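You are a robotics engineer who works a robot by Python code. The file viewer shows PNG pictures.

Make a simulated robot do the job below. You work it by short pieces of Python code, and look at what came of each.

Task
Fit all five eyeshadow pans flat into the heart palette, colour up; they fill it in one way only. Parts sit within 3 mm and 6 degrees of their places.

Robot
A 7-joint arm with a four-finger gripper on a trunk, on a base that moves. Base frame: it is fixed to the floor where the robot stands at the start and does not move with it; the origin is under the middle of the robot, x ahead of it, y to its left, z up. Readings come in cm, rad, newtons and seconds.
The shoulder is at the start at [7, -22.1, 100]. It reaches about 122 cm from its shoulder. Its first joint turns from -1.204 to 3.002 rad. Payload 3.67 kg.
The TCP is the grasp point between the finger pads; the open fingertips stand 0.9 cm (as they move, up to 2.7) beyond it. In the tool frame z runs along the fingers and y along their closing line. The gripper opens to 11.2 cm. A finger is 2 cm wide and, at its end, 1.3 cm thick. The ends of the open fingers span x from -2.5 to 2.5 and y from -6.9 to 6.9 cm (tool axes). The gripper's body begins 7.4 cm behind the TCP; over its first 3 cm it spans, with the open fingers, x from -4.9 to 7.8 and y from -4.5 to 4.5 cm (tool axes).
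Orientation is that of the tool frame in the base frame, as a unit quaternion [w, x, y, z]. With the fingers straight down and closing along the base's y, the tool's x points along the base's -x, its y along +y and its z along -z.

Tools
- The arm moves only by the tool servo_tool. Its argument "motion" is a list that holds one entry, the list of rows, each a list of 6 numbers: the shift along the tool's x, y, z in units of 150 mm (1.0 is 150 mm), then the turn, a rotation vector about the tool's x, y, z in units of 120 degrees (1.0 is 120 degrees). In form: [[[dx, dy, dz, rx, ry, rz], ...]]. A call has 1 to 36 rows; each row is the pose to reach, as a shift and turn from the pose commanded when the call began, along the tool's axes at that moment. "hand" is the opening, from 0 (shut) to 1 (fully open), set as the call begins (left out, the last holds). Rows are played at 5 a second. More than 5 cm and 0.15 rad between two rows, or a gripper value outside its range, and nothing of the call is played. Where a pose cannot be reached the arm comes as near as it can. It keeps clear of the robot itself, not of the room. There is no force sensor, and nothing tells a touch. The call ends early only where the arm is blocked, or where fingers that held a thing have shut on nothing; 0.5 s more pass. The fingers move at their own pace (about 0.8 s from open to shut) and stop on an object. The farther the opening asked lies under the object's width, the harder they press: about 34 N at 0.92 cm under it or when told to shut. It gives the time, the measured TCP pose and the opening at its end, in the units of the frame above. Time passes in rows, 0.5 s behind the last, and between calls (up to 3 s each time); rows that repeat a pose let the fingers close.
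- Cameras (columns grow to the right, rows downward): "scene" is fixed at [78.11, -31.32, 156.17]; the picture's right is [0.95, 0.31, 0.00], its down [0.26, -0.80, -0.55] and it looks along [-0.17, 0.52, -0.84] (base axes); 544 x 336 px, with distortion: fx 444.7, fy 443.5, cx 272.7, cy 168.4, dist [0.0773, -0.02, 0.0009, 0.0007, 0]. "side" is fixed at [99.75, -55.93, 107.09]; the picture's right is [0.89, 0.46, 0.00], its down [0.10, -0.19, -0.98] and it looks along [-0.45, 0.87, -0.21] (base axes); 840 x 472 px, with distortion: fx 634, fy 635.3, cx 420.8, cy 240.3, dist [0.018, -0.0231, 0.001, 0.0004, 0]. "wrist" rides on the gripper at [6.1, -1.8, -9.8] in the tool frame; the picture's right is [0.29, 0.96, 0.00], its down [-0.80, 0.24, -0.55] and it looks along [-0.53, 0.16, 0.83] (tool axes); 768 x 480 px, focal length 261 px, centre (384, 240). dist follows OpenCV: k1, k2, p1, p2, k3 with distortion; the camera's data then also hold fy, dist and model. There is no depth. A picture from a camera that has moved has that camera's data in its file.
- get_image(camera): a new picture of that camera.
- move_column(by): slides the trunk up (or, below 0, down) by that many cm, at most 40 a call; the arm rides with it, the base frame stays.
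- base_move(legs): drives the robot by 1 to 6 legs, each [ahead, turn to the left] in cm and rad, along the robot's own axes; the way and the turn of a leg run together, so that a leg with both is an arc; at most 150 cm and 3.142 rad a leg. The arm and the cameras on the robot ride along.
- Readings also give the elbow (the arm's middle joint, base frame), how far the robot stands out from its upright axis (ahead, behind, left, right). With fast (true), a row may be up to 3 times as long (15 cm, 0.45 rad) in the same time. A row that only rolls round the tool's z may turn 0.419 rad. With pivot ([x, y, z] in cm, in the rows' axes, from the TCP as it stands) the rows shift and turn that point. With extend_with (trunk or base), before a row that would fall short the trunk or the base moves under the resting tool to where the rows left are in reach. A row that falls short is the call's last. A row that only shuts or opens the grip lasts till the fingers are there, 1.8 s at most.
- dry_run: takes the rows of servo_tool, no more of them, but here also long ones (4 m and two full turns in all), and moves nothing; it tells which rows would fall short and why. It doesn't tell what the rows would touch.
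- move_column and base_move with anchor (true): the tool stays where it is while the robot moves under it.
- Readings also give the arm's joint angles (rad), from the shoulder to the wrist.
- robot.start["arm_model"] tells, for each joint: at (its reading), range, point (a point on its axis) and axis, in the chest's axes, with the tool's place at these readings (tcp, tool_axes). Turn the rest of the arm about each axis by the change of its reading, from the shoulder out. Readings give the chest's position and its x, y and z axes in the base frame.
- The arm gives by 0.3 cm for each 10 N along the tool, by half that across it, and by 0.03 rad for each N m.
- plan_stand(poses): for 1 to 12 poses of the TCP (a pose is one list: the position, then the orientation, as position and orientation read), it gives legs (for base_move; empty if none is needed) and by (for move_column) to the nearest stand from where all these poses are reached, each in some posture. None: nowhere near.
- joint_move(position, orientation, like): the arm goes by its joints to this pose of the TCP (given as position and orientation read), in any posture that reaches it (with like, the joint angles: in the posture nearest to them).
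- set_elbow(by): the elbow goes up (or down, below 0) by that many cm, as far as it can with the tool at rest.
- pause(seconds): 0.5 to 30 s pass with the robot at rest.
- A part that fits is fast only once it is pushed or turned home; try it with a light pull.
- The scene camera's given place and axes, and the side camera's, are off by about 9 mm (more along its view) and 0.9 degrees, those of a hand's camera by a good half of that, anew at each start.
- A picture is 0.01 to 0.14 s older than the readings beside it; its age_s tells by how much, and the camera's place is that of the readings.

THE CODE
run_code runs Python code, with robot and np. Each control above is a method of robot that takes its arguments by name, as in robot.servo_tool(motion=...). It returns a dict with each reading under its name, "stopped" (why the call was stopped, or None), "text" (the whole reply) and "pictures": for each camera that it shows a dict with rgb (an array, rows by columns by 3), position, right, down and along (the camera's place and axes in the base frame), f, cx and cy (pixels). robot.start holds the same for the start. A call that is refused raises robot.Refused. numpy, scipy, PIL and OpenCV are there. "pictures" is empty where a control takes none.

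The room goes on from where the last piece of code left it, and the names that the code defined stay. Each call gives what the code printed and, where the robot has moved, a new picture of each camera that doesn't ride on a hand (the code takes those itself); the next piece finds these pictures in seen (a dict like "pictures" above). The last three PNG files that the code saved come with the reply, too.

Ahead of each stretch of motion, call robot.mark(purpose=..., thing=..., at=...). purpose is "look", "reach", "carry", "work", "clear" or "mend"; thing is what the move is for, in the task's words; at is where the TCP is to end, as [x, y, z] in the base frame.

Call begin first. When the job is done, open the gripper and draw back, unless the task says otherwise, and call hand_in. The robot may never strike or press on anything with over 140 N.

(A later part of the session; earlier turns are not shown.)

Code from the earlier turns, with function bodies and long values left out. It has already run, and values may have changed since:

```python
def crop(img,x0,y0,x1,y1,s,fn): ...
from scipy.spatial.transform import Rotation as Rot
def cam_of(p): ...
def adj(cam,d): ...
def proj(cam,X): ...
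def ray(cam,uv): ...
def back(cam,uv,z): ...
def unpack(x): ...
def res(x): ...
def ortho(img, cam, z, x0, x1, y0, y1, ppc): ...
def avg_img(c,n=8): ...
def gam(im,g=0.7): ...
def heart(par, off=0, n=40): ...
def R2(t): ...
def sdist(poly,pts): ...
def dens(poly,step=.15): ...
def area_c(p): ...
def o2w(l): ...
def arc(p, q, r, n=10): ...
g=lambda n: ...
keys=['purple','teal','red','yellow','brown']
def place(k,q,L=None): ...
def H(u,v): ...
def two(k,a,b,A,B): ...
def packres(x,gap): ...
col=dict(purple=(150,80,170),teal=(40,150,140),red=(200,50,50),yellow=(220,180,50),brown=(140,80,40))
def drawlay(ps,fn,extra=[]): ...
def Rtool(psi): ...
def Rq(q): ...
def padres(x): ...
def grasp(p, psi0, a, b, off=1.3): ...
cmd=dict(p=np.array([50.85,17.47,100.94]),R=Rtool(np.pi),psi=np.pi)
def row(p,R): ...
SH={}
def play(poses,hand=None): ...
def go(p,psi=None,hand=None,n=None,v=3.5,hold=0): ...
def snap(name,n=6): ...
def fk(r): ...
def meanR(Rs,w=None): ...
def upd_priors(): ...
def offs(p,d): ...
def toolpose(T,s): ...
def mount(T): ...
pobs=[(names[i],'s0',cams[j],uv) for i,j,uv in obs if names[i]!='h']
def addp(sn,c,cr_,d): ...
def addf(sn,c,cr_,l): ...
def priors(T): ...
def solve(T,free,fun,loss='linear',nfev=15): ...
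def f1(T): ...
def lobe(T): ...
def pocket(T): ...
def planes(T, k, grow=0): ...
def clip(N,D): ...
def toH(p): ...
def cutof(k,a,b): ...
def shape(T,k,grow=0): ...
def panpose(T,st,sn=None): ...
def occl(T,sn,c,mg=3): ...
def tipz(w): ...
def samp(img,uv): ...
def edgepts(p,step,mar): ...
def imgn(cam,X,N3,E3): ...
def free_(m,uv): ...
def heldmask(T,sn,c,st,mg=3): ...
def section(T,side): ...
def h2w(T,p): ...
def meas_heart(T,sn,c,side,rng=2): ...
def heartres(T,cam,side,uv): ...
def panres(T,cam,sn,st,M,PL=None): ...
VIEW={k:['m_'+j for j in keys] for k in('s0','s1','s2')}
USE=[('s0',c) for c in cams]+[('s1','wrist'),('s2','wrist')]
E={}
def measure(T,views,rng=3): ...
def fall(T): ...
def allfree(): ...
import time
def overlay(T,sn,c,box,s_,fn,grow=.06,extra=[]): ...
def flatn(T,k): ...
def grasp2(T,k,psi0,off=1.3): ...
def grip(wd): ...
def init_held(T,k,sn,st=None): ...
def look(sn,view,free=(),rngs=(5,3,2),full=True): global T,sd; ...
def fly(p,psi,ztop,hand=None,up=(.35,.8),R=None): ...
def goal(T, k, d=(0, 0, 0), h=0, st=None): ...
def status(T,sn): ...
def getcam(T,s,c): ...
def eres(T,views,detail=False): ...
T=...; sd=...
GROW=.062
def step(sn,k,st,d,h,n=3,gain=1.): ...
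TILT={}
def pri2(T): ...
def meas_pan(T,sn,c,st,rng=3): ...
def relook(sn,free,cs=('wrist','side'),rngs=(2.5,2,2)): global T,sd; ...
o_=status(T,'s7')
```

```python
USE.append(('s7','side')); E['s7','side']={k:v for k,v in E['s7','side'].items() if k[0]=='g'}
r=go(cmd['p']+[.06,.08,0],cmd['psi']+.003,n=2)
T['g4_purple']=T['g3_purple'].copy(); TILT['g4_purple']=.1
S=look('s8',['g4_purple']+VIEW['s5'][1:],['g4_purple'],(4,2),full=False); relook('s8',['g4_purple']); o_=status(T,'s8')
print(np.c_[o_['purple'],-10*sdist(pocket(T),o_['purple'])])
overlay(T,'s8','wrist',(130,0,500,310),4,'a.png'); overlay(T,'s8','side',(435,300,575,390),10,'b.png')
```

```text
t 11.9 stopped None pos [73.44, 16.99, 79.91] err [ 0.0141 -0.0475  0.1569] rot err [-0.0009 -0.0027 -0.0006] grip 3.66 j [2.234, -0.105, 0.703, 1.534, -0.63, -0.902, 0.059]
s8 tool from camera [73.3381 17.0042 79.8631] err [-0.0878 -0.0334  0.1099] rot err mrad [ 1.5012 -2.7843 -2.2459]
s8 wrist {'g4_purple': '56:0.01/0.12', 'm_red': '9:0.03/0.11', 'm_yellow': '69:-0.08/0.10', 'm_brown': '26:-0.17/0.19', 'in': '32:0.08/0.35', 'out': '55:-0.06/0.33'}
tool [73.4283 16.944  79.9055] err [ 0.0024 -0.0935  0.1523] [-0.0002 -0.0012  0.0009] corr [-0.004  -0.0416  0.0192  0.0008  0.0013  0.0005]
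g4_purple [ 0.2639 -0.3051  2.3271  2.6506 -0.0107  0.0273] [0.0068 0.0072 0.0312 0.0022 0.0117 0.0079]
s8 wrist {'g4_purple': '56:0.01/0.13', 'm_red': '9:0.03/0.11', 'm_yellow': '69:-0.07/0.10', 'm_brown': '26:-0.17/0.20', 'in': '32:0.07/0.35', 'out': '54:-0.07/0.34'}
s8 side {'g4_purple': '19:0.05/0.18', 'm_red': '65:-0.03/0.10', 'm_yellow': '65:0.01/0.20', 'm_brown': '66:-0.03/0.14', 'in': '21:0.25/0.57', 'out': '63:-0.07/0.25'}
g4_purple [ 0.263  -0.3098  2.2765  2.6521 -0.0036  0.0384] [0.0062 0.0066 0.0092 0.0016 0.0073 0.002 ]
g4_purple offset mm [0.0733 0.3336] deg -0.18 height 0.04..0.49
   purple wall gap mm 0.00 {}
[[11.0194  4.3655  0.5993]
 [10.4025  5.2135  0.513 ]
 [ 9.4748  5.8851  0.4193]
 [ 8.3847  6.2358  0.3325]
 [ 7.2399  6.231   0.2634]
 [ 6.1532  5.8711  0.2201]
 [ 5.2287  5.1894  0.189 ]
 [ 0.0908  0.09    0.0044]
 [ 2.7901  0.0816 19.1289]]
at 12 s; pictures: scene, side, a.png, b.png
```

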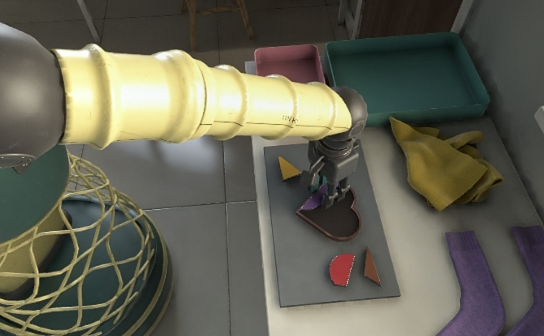

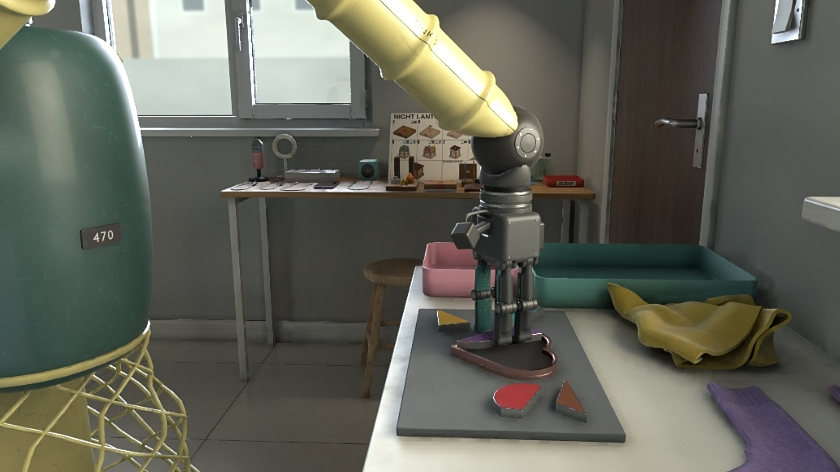

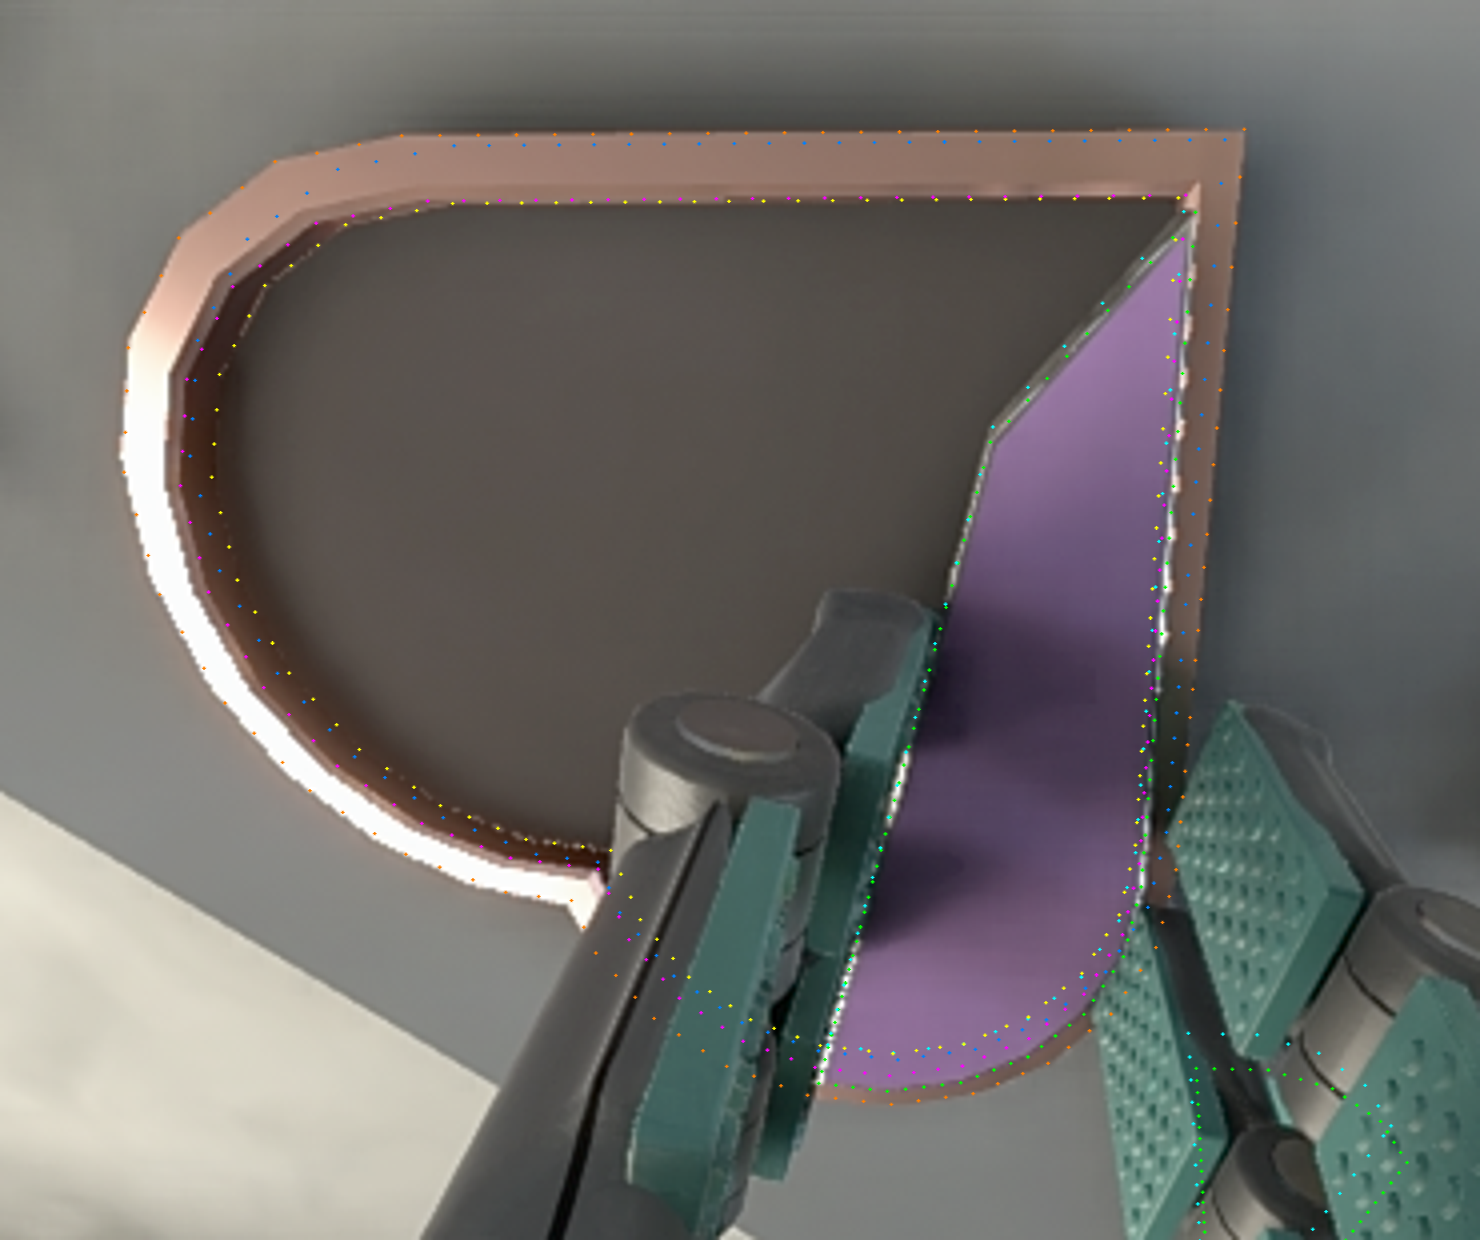

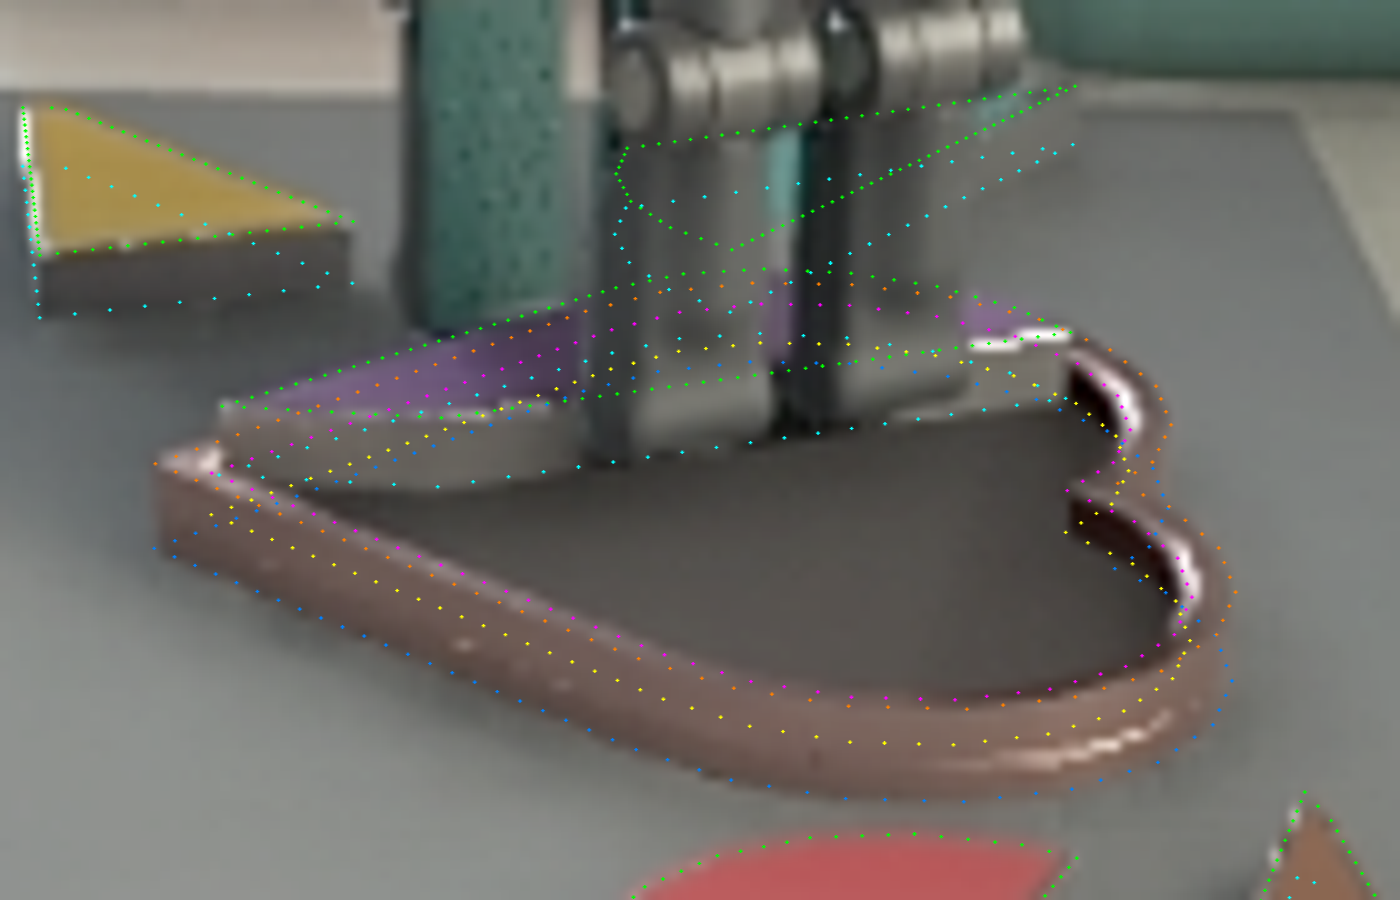

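```python
robot.mark(purpose='clear',thing='purple eyeshadow pan',at=[float(cmd['p'][0]),float(cmd['p'][1]),82.])
r=go(cmd['p']+[0,0,.1],hand=4.75/11.2,n=2)
def init_placed(k,sn,st):
    p,R=panpose(T,st,sn); T['p_'+k]=np.r_[p[:2],np.arctan2(R[1,0],R[0,0])]
init_placed('purple','s8','g4_purple')
S=look('s9',['p_purple']+VIEW['s5'][1:],['p_purple'],(4,2),full=False); relook('s9',['p_purple']); o_=status(T,'s9')
print(np.c_[o_['purple'],-10*sdist(pocket(T),o_['purple'])])
overlay(T,'s9','wrist',(130,0,500,310),4,'a.png'); overlay(T,'s9','side',(435,300,575,390),10,'b.png')
```

```text
t 13.2 stopped None pos [73.45, 17.04, 79.89] err [0.0241 0.0025 0.0369] rot err [-0.0009 -0.0027 -0.0006] grip 4.74 j [2.234, -0.106, 0.703, 1.532, -0.628, -0.904, 0.059]
s9 tool from camera [73.4732 17.0034 79.8477] err [ 0.0473 -0.0342 -0.0054] rot err mrad [ 0.4435 -3.1984 -2.4361]
s9 wrist {'p_purple': '79:0.08/0.17', 'm_red': '7:-0.04/0.05', 'm_yellow': '69:-0.06/0.11', 'm_brown': '25:-0.21/0.15', 'in': '33:-0.18/0.30', 'out': '62:-0.05/0.22'}
tool [73.4908 17.033  79.8792] err [ 0.0649 -0.0045  0.0261] [-0.0017  0.0012  0.001 ] corr [-0.0019  0.0131  0.0017 -0.0002  0.0031  0.0014]
p_purple [73.5113 16.5287  0.4234] [0.0052 0.005  0.0007]
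s9 wrist {'p_purple': '79:0.08/0.17', 'm_red': '7:-0.08/0.05', 'm_yellow': '69:-0.06/0.11', 'm_brown': '25:-0.20/0.15', 'in': '33:-0.20/0.30', 'out': '62:-0.04/0.22'}
s9 side {'p_purple': '29:0.24/0.34', 'm_red': '65:-0.03/0.10', 'm_yellow': '64:-0.01/0.19', 'm_brown': '66:0.01/0.14', 'in': '18:0.69/0.50', 'out': '59:-0.06/0.28'}
p_purple [73.5061 16.5303  0.4231] [0.0051 0.005  0.0007]
p_purple offset mm [-0.0638  0.2268] deg -0.06 height 0.00..0.00
   purple wall gap mm 0.19 {}
[[11.0348  4.3777  0.4034]
 [10.4162  5.2245  0.3432]
 [ 9.487   5.8943  0.2943]
 [ 8.3958  6.2429  0.2625]
 [ 7.2503  6.2358  0.2498]
 [ 6.1635  5.8737  0.2382]
 [ 5.2394  5.19    0.248 ]
 [ 0.1061  0.0796  0.1855]
 [ 2.8069  0.0766 19.2828]]
at 13 s; pictures: scene, side, a.png, b.png
```

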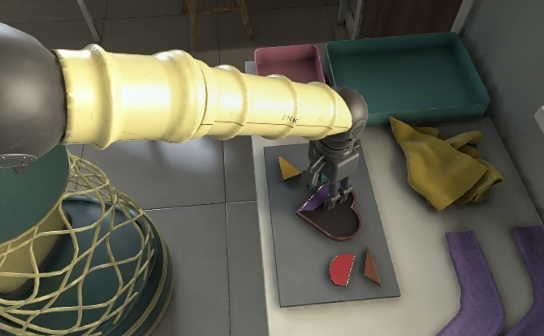

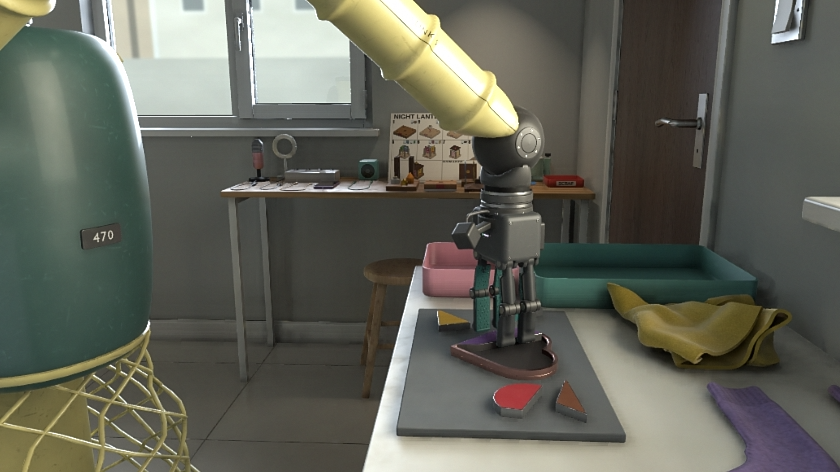

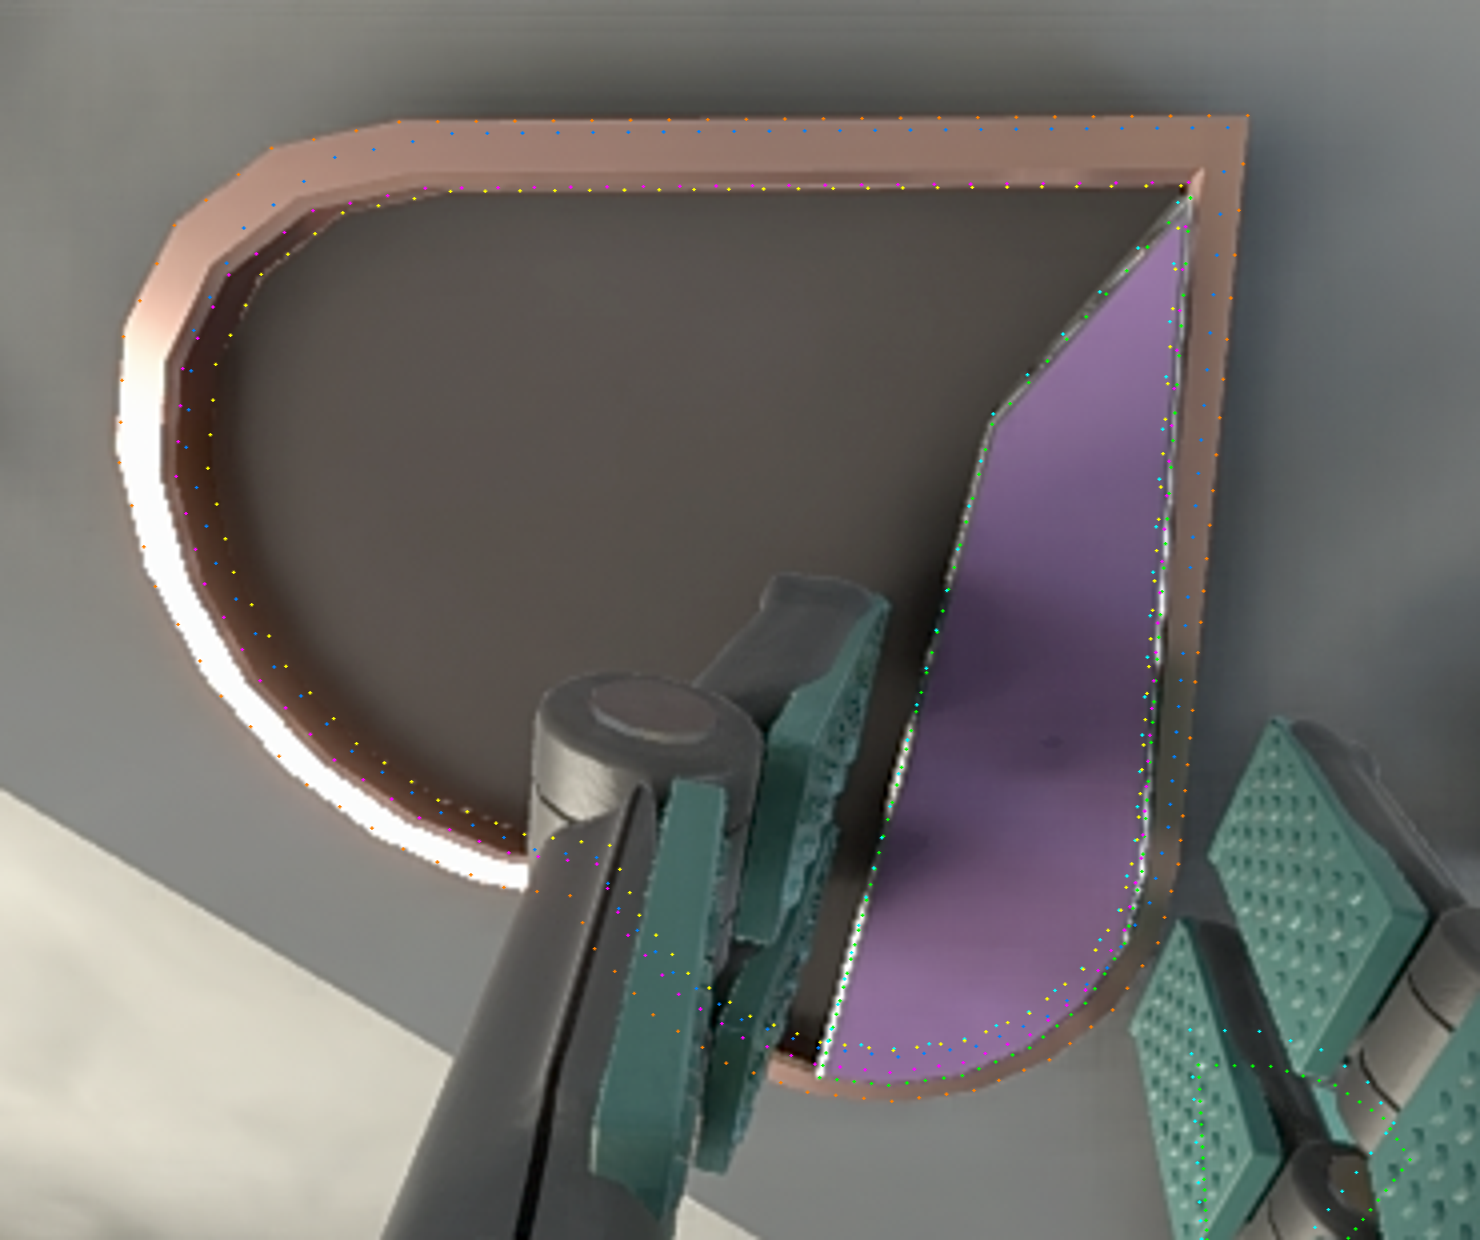

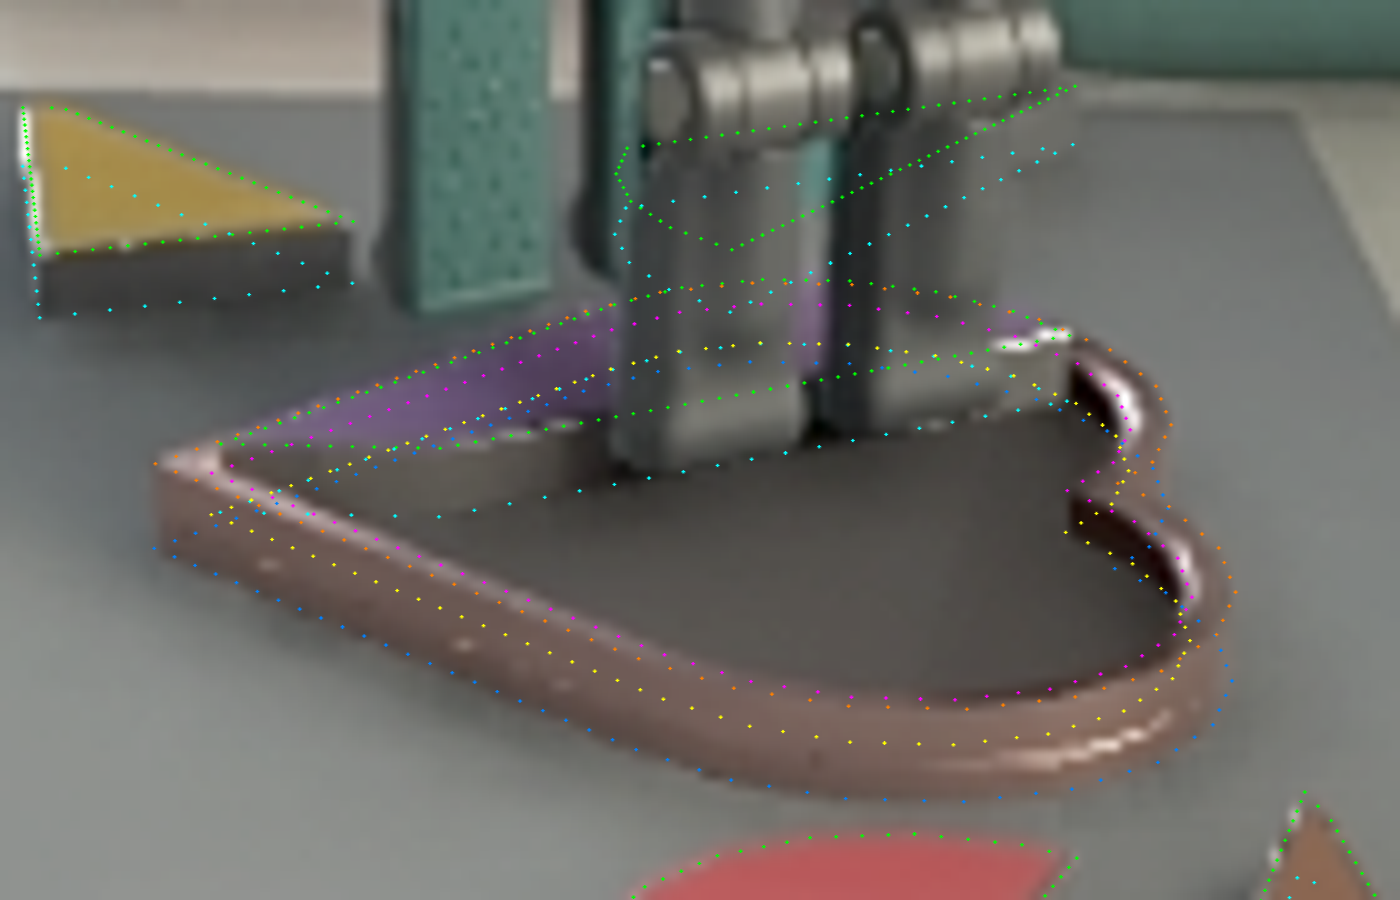

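```python
def addside(sn):
    E[sn,'side']={k:v for k,v in E[sn,'side'].items() if k[0] in 'gp'}
    if (sn,'side') not in USE: USE.append((sn,'side'))
addside('s9')
def grasp3(T,k,psi0,u):
    # u: tool centre along the flat side, from the centroid, along tool x
    q=T['m_'+k]; p=shape(T,k,GROW)@R2(q[2]).T; n=R2(q[2])@flatn(T,k)
    psi=np.arctan2(n[0],-n[1]); psi+=np.pi*np.round((np.radians(psi0)-psi)/np.pi)
    ex=np.array([np.cos(psi),np.sin(psi)]); ey=np.array([ex[1],-ex[0]]); v=p@ey; c=u*ex+ey*(v.max()+v.min())/2
    return q[:2]+c,psi,np.ptp(v),np.c_[(p-c)@ex,(p-c)@ey]
def jaws(c,psi,wd): return [np.array([(x,sg*y) for x,y in[(-2.5,wd/2),(2.5,wd/2),(2.5,wd/2+1.3),(-2.5,wd/2+1.3)]])@Rtool(psi)[:2,:2].T+c for sg in(1,-1)]
def clearance(c,psi,wd,ks):
    ob={k:shape(T,k,GROW)@R2(T['m_'+k][2]).T+T['m_'+k][:2] for k in ks}; ob['palette']=h2w(T,offs(pocket(T),.52))
    return {k:[round(float(sdist(p,dens(j)).min()),2) for j in jaws(c,psi,wd)] for k,p in ob.items()}
c,psi,w,lp=grasp3(T,'red',268,-1.0); print(c,np.degrees(psi),w,lp,clearance(c,psi,4.78,['red','brown']))
def reach(k,c,psi,w,depth,hand=None,ztop=82.):
    zg=T['z'][1]-depth+tipz(w)-.015; p=np.r_[c,zg]; p0=cmd['p'].copy(); s0=cmd['psi']
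    robot.mark(purpose='reach',thing=k+' eyeshadow pan',at=[float(v) for v in p])
    n=max(3,int(np.ceil(np.linalg.norm((p-p0)[:2])/3.3))+1,int(np.ceil(abs(psi-s0)/.143))+1)
    ww=np.ones(n); ww[0]=ww[-1]=.5; t=np.cumsum(ww)/ww.sum()
    ps=[(np.r_[p0[:2],p0[2]+(ztop-p0[2])*.7],cmd['R'])]
    for i,u in enumerate(t): ps.append((np.r_[(p0+(p-p0)*u)[:2],ztop-(.5 if i==n-1 else 0)],Rtool(s0+(psi-s0)*u)))
    ps+=[(p+[0,0,dz],Rtool(psi)) for dz in(1.2,.35,0)]
    r=play(ps,hand); cmd['psi']=psi; return r
assert min(min(v) for v in clearance(c,psi,4.78,['red','brown']).values())>.28
r=reach('red',c,psi,w,.42)
S=look('s10',VIEW['s9'],[],(4,2),full=True)
init_held(T,'red','s10'); print('depth',tipz(w)-.015-T['g_red'][2],T['g_red']); gi=T.pop('g_red'); status(T,'s10')
for k in ['he','z','zin','hs','hpose','gap','hz']: print(k,T[k])
overlay(T,'s10','wrist',(100,0,650,380),3,'a.png')
```

```text
[80.1605  3.3712] 268.41089620686415 3.82444665270827 [[-1.5217  0.7654]
 [-0.6222  1.4747]
 [ 0.453   1.87  ]
 [ 1.5977  1.9122]
 [ 2.6991  1.5973]
 [ 3.6485  0.9563]
 [ 4.339   0.0695]
 [ 3.7698 -1.9122]
 [-2.4383 -1.9122]
 [-2.465  -1.2912]
 [-2.1569 -0.1879]] {'red': [0.48, 0.48], 'brown': [6.25, 0.23], 'palette': [1.77, 3.63]}
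Traceback (most recent call last):
  File "code25", line 26, in <module>
    assert min(min(v) for v in clearance(c,psi,4.78,['red','brown']).values())>.28
           ^^^^^^^^^^^^^^^^^^^^^^^^^^^^^^^^^^^^^^^^^^^^^^^^^^^^^^^^^^^^^^^^^^^^^^^
AssertionError
at 13 s; pictures: none, as the robot has not moved
```

```python
c=c+[-.12,-.05]; print(clearance(c,psi,4.78,['red','brown']))
r=reach('red',c,psi,w,.42)
S=look('s10',VIEW['s9'],[],(4,2),full=True)
init_held(T,'red','s10'); print('depth',tipz(w)-.015-T['g_red'][2],T['g_red']); gi=T.pop('g_red'); status(T,'s10')
for k in ['he','z','zin','hs','hpose','gap','hz']: print(k,T[k])
overlay(T,'s10','wrist',(100,0,650,380),3,'a.png')
```

```text
{'red': [0.6, 0.36], 'brown': [6.38, 0.35], 'palette': [1.83, 3.58]}
t 15.5 stopped None pos [80.0, 3.25, 79.15] err [-0.0405 -0.0712 -0.0293] rot err [ 0.0014  0.0014 -0.0019] grip 4.74 j [2.136, 0.154, 0.74, 1.527, -0.848, -0.991, -0.641]
s10 tool from camera [79.9524  3.3624 79.0097] err [-0.0881  0.0412 -0.1696] rot err mrad [ 3.417   0.484  -1.5982]
s10 wrist {'m_red': '65:-0.05/0.12', 'm_brown': '18:0.05/0.10', 'in': '25:-0.19/0.25', 'out': '28:-0.13/0.28'}
tool [80.0046  3.3223 79.117 ] err [-0.0359  0.0011 -0.0623] [ 0.0025  0.0009 -0.0014] corr [-0.018  -0.0164  0.0079 -0.0004  0.0013 -0.0013]
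depth 0.4928463571073576 [ 0.9467 -0.4842  2.177  -1.2907  0.      0.    ]
p_purple offset mm [-0.1136  0.0775] deg -0.03 height 0.00..0.00
   purple wall gap mm 0.31 {}
he [-0.1481 -0.0656  0.1158 -0.0051  0.0042  0.0042]
z [76.0079 76.9372]
zin [0.5071]
hs [7.8615 2.6187 3.6967 2.3644]
hpose [69.5446 11.0875  0.4239]
gap [0.1102 0.1138]
hz [0.4687 1.1246 0.4959 0.1105 0.0052]
at 16 s; pictures: scene, side, a.png
```

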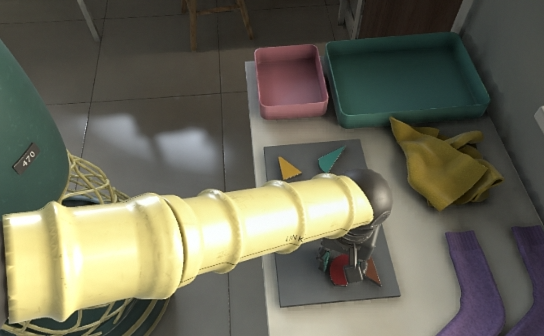

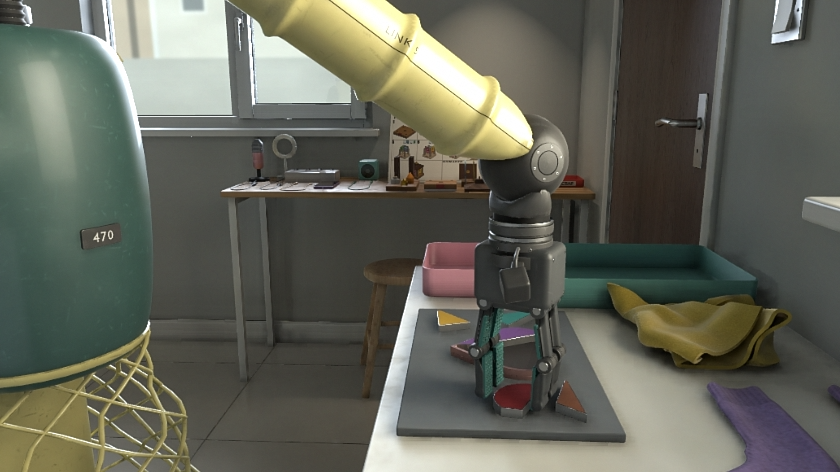

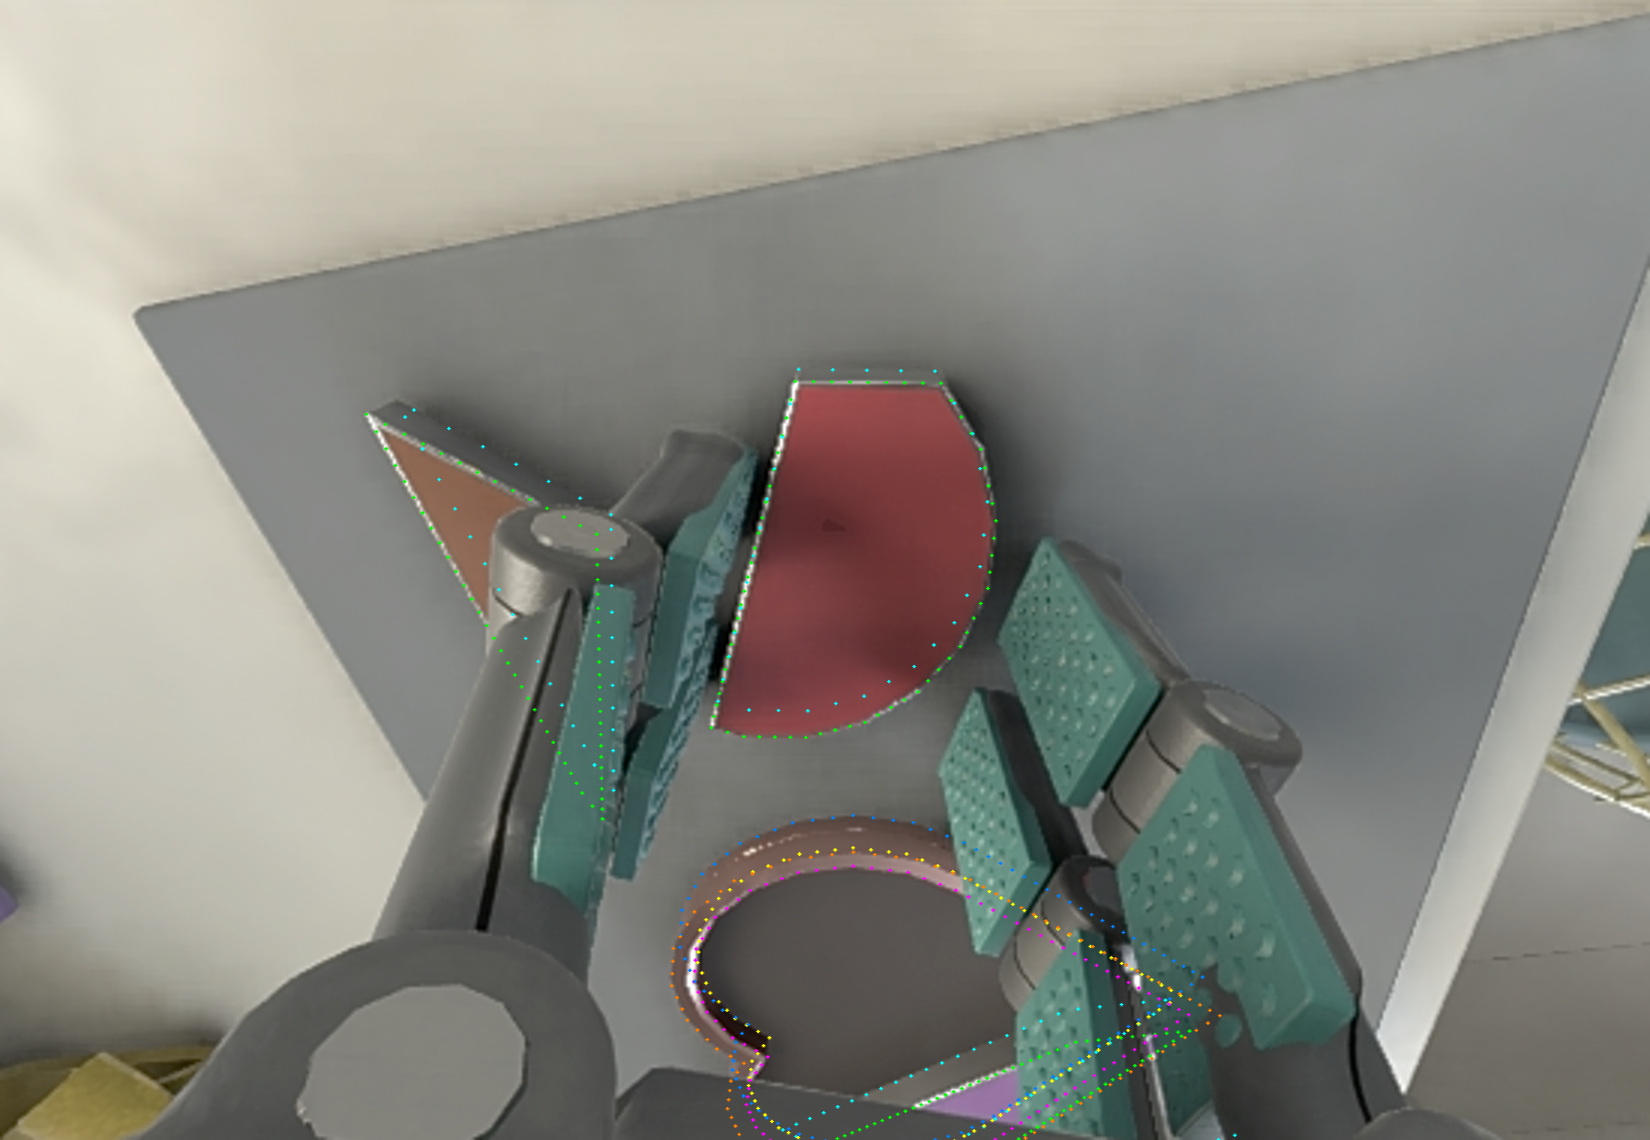

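```python
r=play([(cmd['p']+[.12,0,.08],cmd['R'])],(w-.6)/11.2)
T['g_red']=gi+[0,.15,.1,0,0,0]
rest=lambda done,held:[held]+['p_'+k for k in done]+['m_'+k for k in keys if k not in done and k!=held.split('_')[1]]
S=look('s11',rest(['purple'],'g_red'),['g_red'],full=False); relook('s11',['g_red'])
overlay(T,'s11','wrist',(280,100,500,310),6,'a.png'); overlay(T,'s11','side',(470,340,600,430),10,'b.png')
```

```text
t 16.2 stopped None pos [80.15, 3.38, 79.28] err [-0.0105  0.0588  0.0207] rot err [ 0.0014  0.0014 -0.0006] grip 3.85 j [2.136, 0.154, 0.74, 1.524, -0.846, -0.995, -0.644]
s11 tool from camera [80.1758  3.3386 79.2328] err [ 0.0153  0.0174 -0.0265] rot err mrad [ 5.1618  1.8515 -1.072 ]
s11 wrist {'g_red': '36:0.01/0.11', 'm_brown': '23:0.02/0.08', 'in': '20:-0.06/0.24', 'out': '30:-0.05/0.27'}
tool [80.1245  3.3523 79.199 ] err [-0.036   0.031  -0.0603] [ 0.003   0.0016 -0.0016] corr [-0.046   0.0001 -0.0515  0.0003  0.0008 -0.002 ]
g_red [ 0.9802 -0.3281  2.2662 -1.2919  0.0063  0.0063] [0.0079 0.0145 0.0372 0.0062 0.0077 0.0058]
s11 wrist {'g_red': '36:0.01/0.13', 'm_brown': '23:0.02/0.08', 'in': '20:-0.06/0.24', 'out': '30:-0.04/0.26'}
s11 side {'g_red': '20:0.00/0.09', 'p_purple': '10:0.15/0.16', 'm_yellow': '27:0.07/0.11', 'm_brown': '66:-0.03/0.17', 'in': '3:-0.06/0.21', 'out': '6:0.11/0.28'}
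g_red [ 0.981  -0.3354  2.2559 -1.2952  0.0017  0.0055] [0.0051 0.0084 0.0142 0.0048 0.006  0.0027]
at 16 s; pictures: scene, side, a.png, b.png
```

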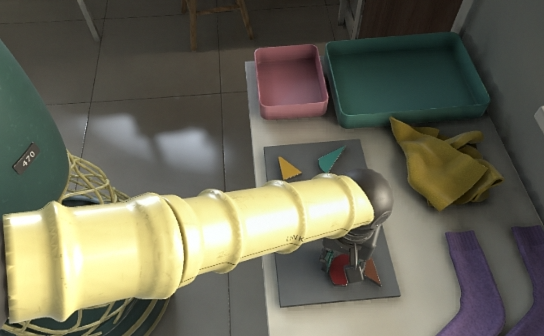

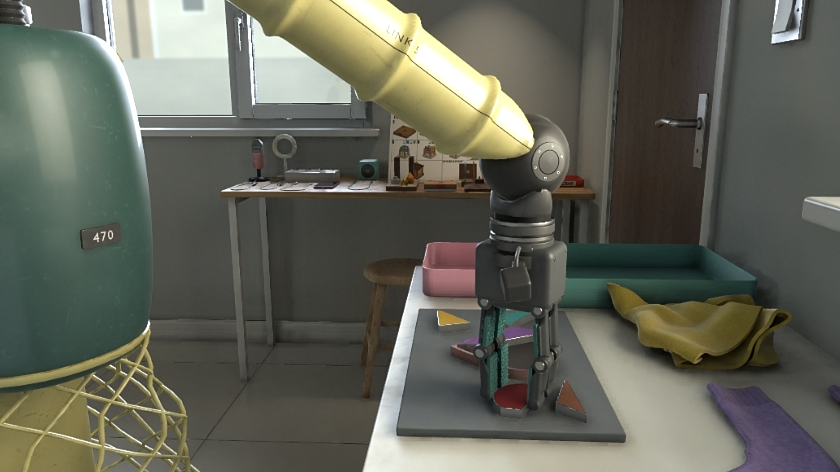

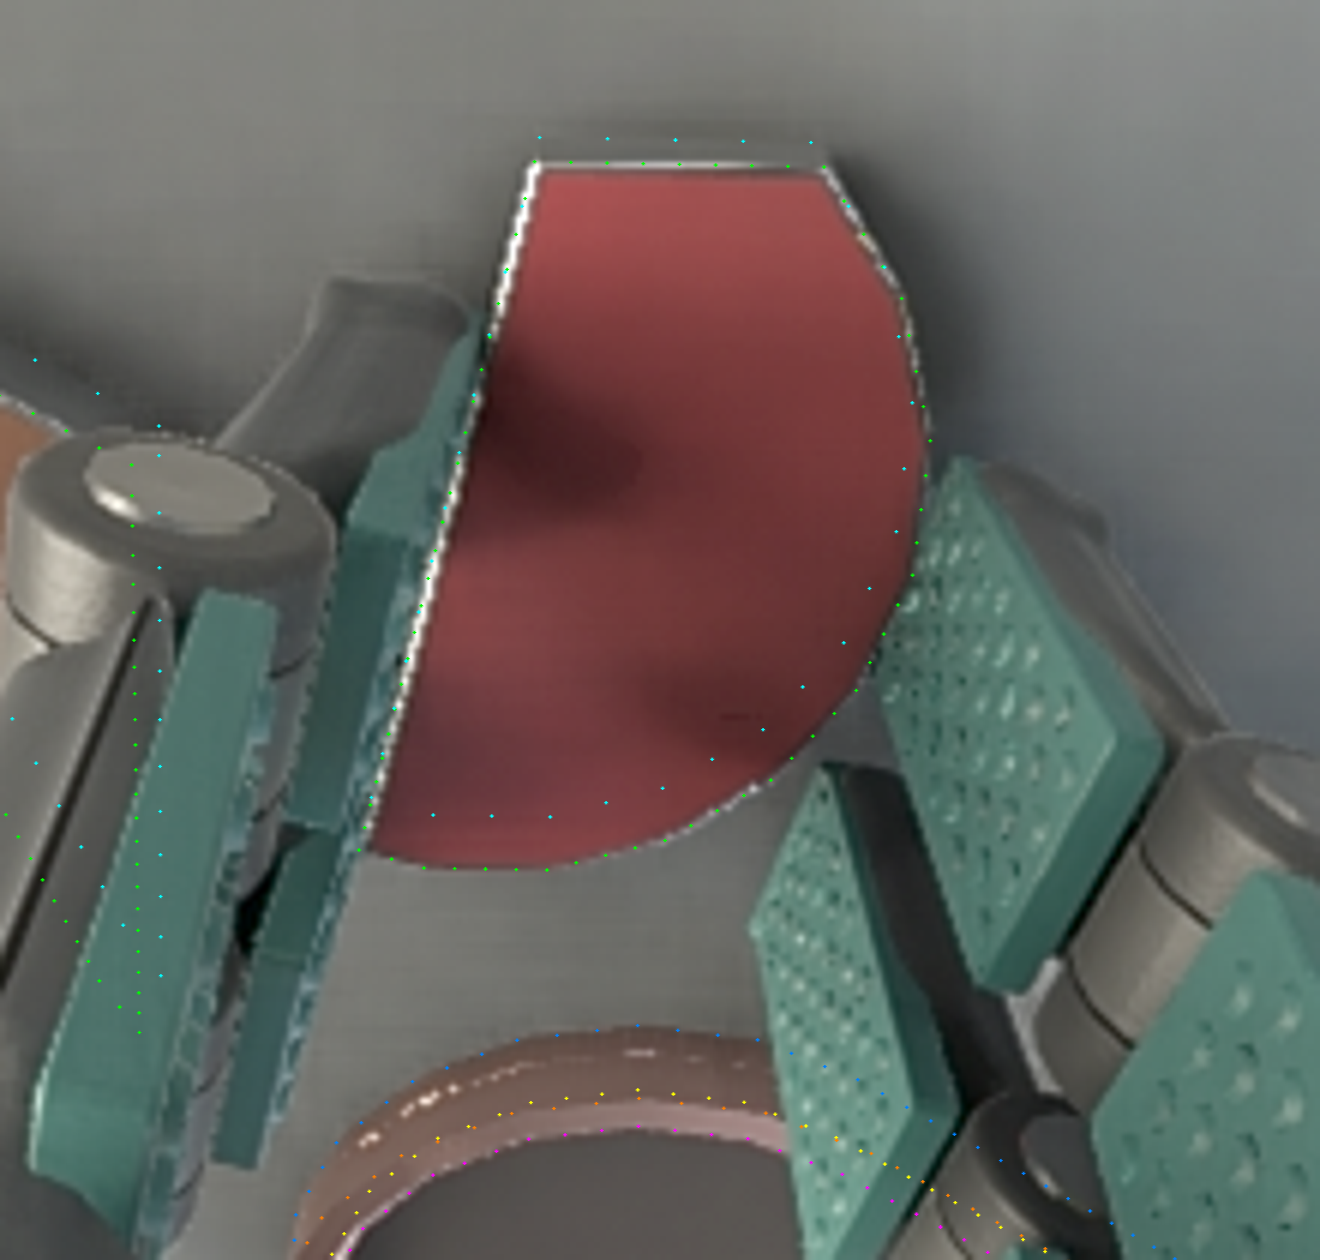

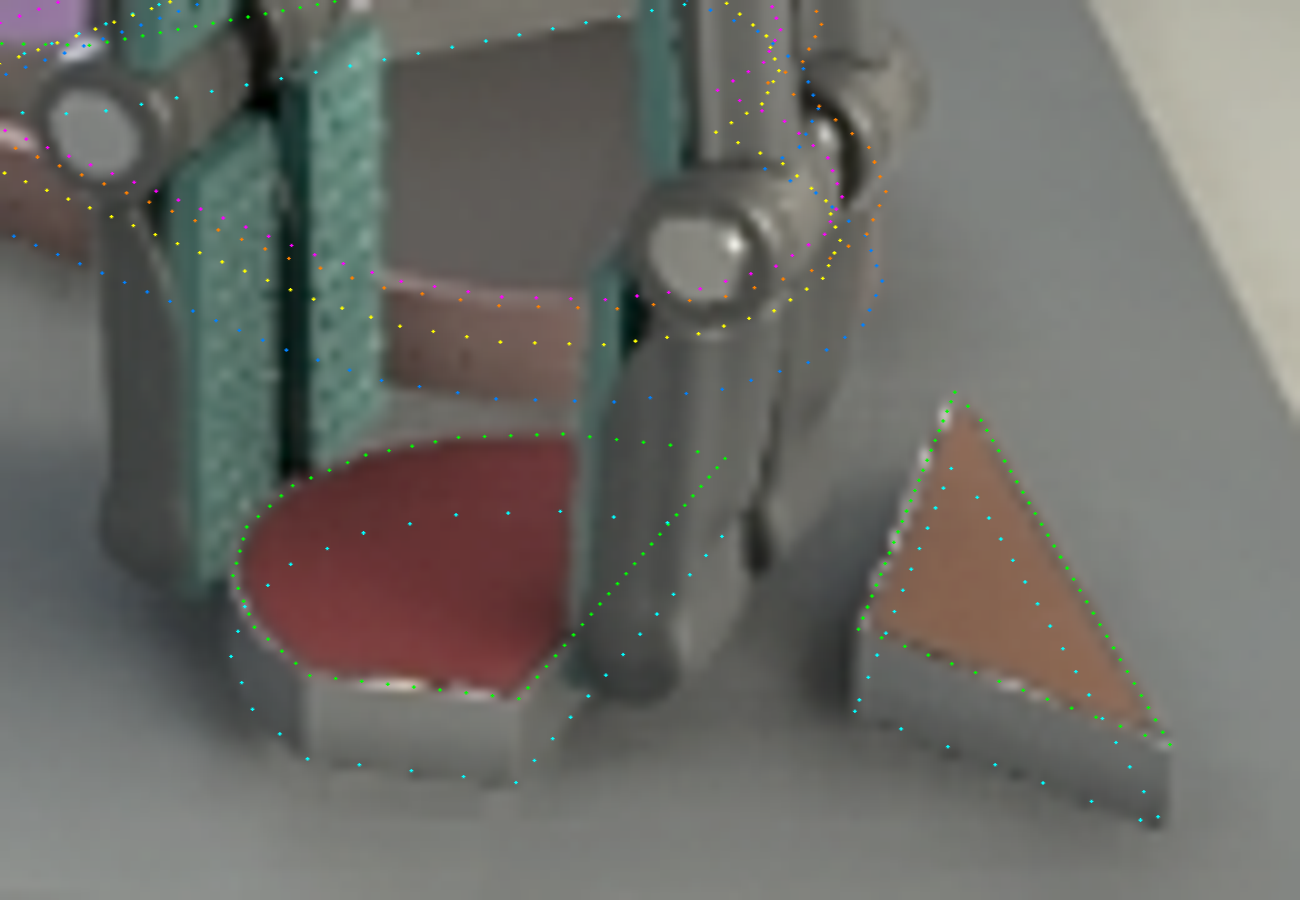

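```python
addside('s11')
p,psi,_,_=goal(T,'red',np.array([-.22,.16,0]),1.05); print(p,np.degrees(psi))
pe=goal(T,'red',np.zeros(3),.15)[0]
robot.mark(purpose='carry',thing='red eyeshadow pan',at=[float(v) for v in pe])
r=fly(p,psi,82.2)
T['g2_red']=T['g_red'].copy()
S=look('s12',rest(['purple'],'g2_red'),['g2_red'],full=False); relook('s12',['g2_red']); addside('s12')
def fullfit():
    global T,sd
    T,sd,o=solve(T,allfree(),fall,'soft_l1',4)
    for k in ['he','z','zin','hs','hpose','gap','hz']: print(k,T[k])
t0=time.time(); fullfit(); print(time.time()-t0); eres(T,USE[-2:],True); status(T,'s12'); print(T['g_red'],T['g2_red'])
overlay(T,'s12','wrist',(60,0,520,380),3,'a.png'); overlay(T,'s12','side',(435,300,575,390),10,'b.png')
```

```text
[79.4043 11.1125 80.7501] 98.49416820515945
t 21.7 stopped None pos [79.52, 11.12, 80.72] err [ 0.1157  0.0075 -0.0301] rot err [0.0041 0.0017 0.0046] grip 3.85 j [2.323, -0.255, 0.37, 1.447, -0.134, -0.857, 1.941]
s12 tool from camera [79.4422 11.0353 80.8162] err [ 0.0379 -0.0772  0.0661] rot err mrad [-0.7211  2.0955  2.09  ]
s12 wrist {'g2_red': '37:-0.00/0.08', 'p_purple': '71:-0.00/0.12', 'm_brown': '16:-0.03/0.05', 'in': '3:2.25/0.06', 'out': '59:-0.01/0.36'}
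tool [79.5038 11.0603 80.7176] err [ 0.0995 -0.0522 -0.0325] [0.002  0.0031 0.0035] corr [ 0.0431 -0.0672 -0.0342  0.0001  0.0006 -0.0008]
g2_red [ 0.9844 -0.3185  2.258  -1.2923 -0.0005  0.0092] [0.0079 0.0142 0.0363 0.0061 0.007  0.0058]
s12 wrist {'g2_red': '37:-0.00/0.09', 'p_purple': '71:0.00/0.12', 'm_brown': '16:-0.03/0.05', 'in': '3:2.18/0.11', 'out': '59:-0.04/0.37'}
s12 side {'g2_red': '23:0.03/0.15', 'p_purple': '60:0.03/0.15', 'm_teal': '16:-0.00/0.14', 'm_yellow': '65:0.08/0.16', 'm_brown': '65:-0.01/0.11', 'in': '12:-0.01/0.19', 'out': '25:-0.00/0.30'}
g2_red [ 0.9876 -0.3219  2.2407 -1.2918 -0.0028  0.0146] [0.0044 0.0058 0.0091 0.0035 0.0054 0.0025]
he [-0.1487 -0.0651  0.1155 -0.0051  0.0042  0.0042]
z [76.007  76.9363]
zin [0.5071]
hs [7.8616 2.6185 3.6966 2.3638]
hpose [69.5436 11.0872  0.4239]
gap [0.1101 0.1138]
hz [0.4724 1.124  0.4951 0.1103 0.0041]
4.8647260665893555
s12 wrist {'g2_red': '37:-0.00/0.09', 'p_purple': '71:0.01/0.12', 'm_brown': '16:-0.03/0.05', 'in': '3:2.15/0.11', 'out': '59:0.00/0.37'}
s12 side {'g2_red': '23:0.03/0.15', 'p_purple': '60:0.02/0.15'}
g2_red offset mm [-1.4394  0.8068] deg 0.41 height 0.98..1.09
p_purple offset mm [-0.106   0.0867] deg -0.03 height -0.00..-0.00
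   red wall gap mm 0.83 {'purple': 25.32}
   purple wall gap mm 0.31 {'red': 25.32}
[ 0.9802 -0.3362  2.255  -1.2947  0.0019  0.0056] [ 0.9869 -0.3226  2.2405 -1.2915 -0.0027  0.0144]
at 22 s; pictures: scene, side, a.png, b.png
```

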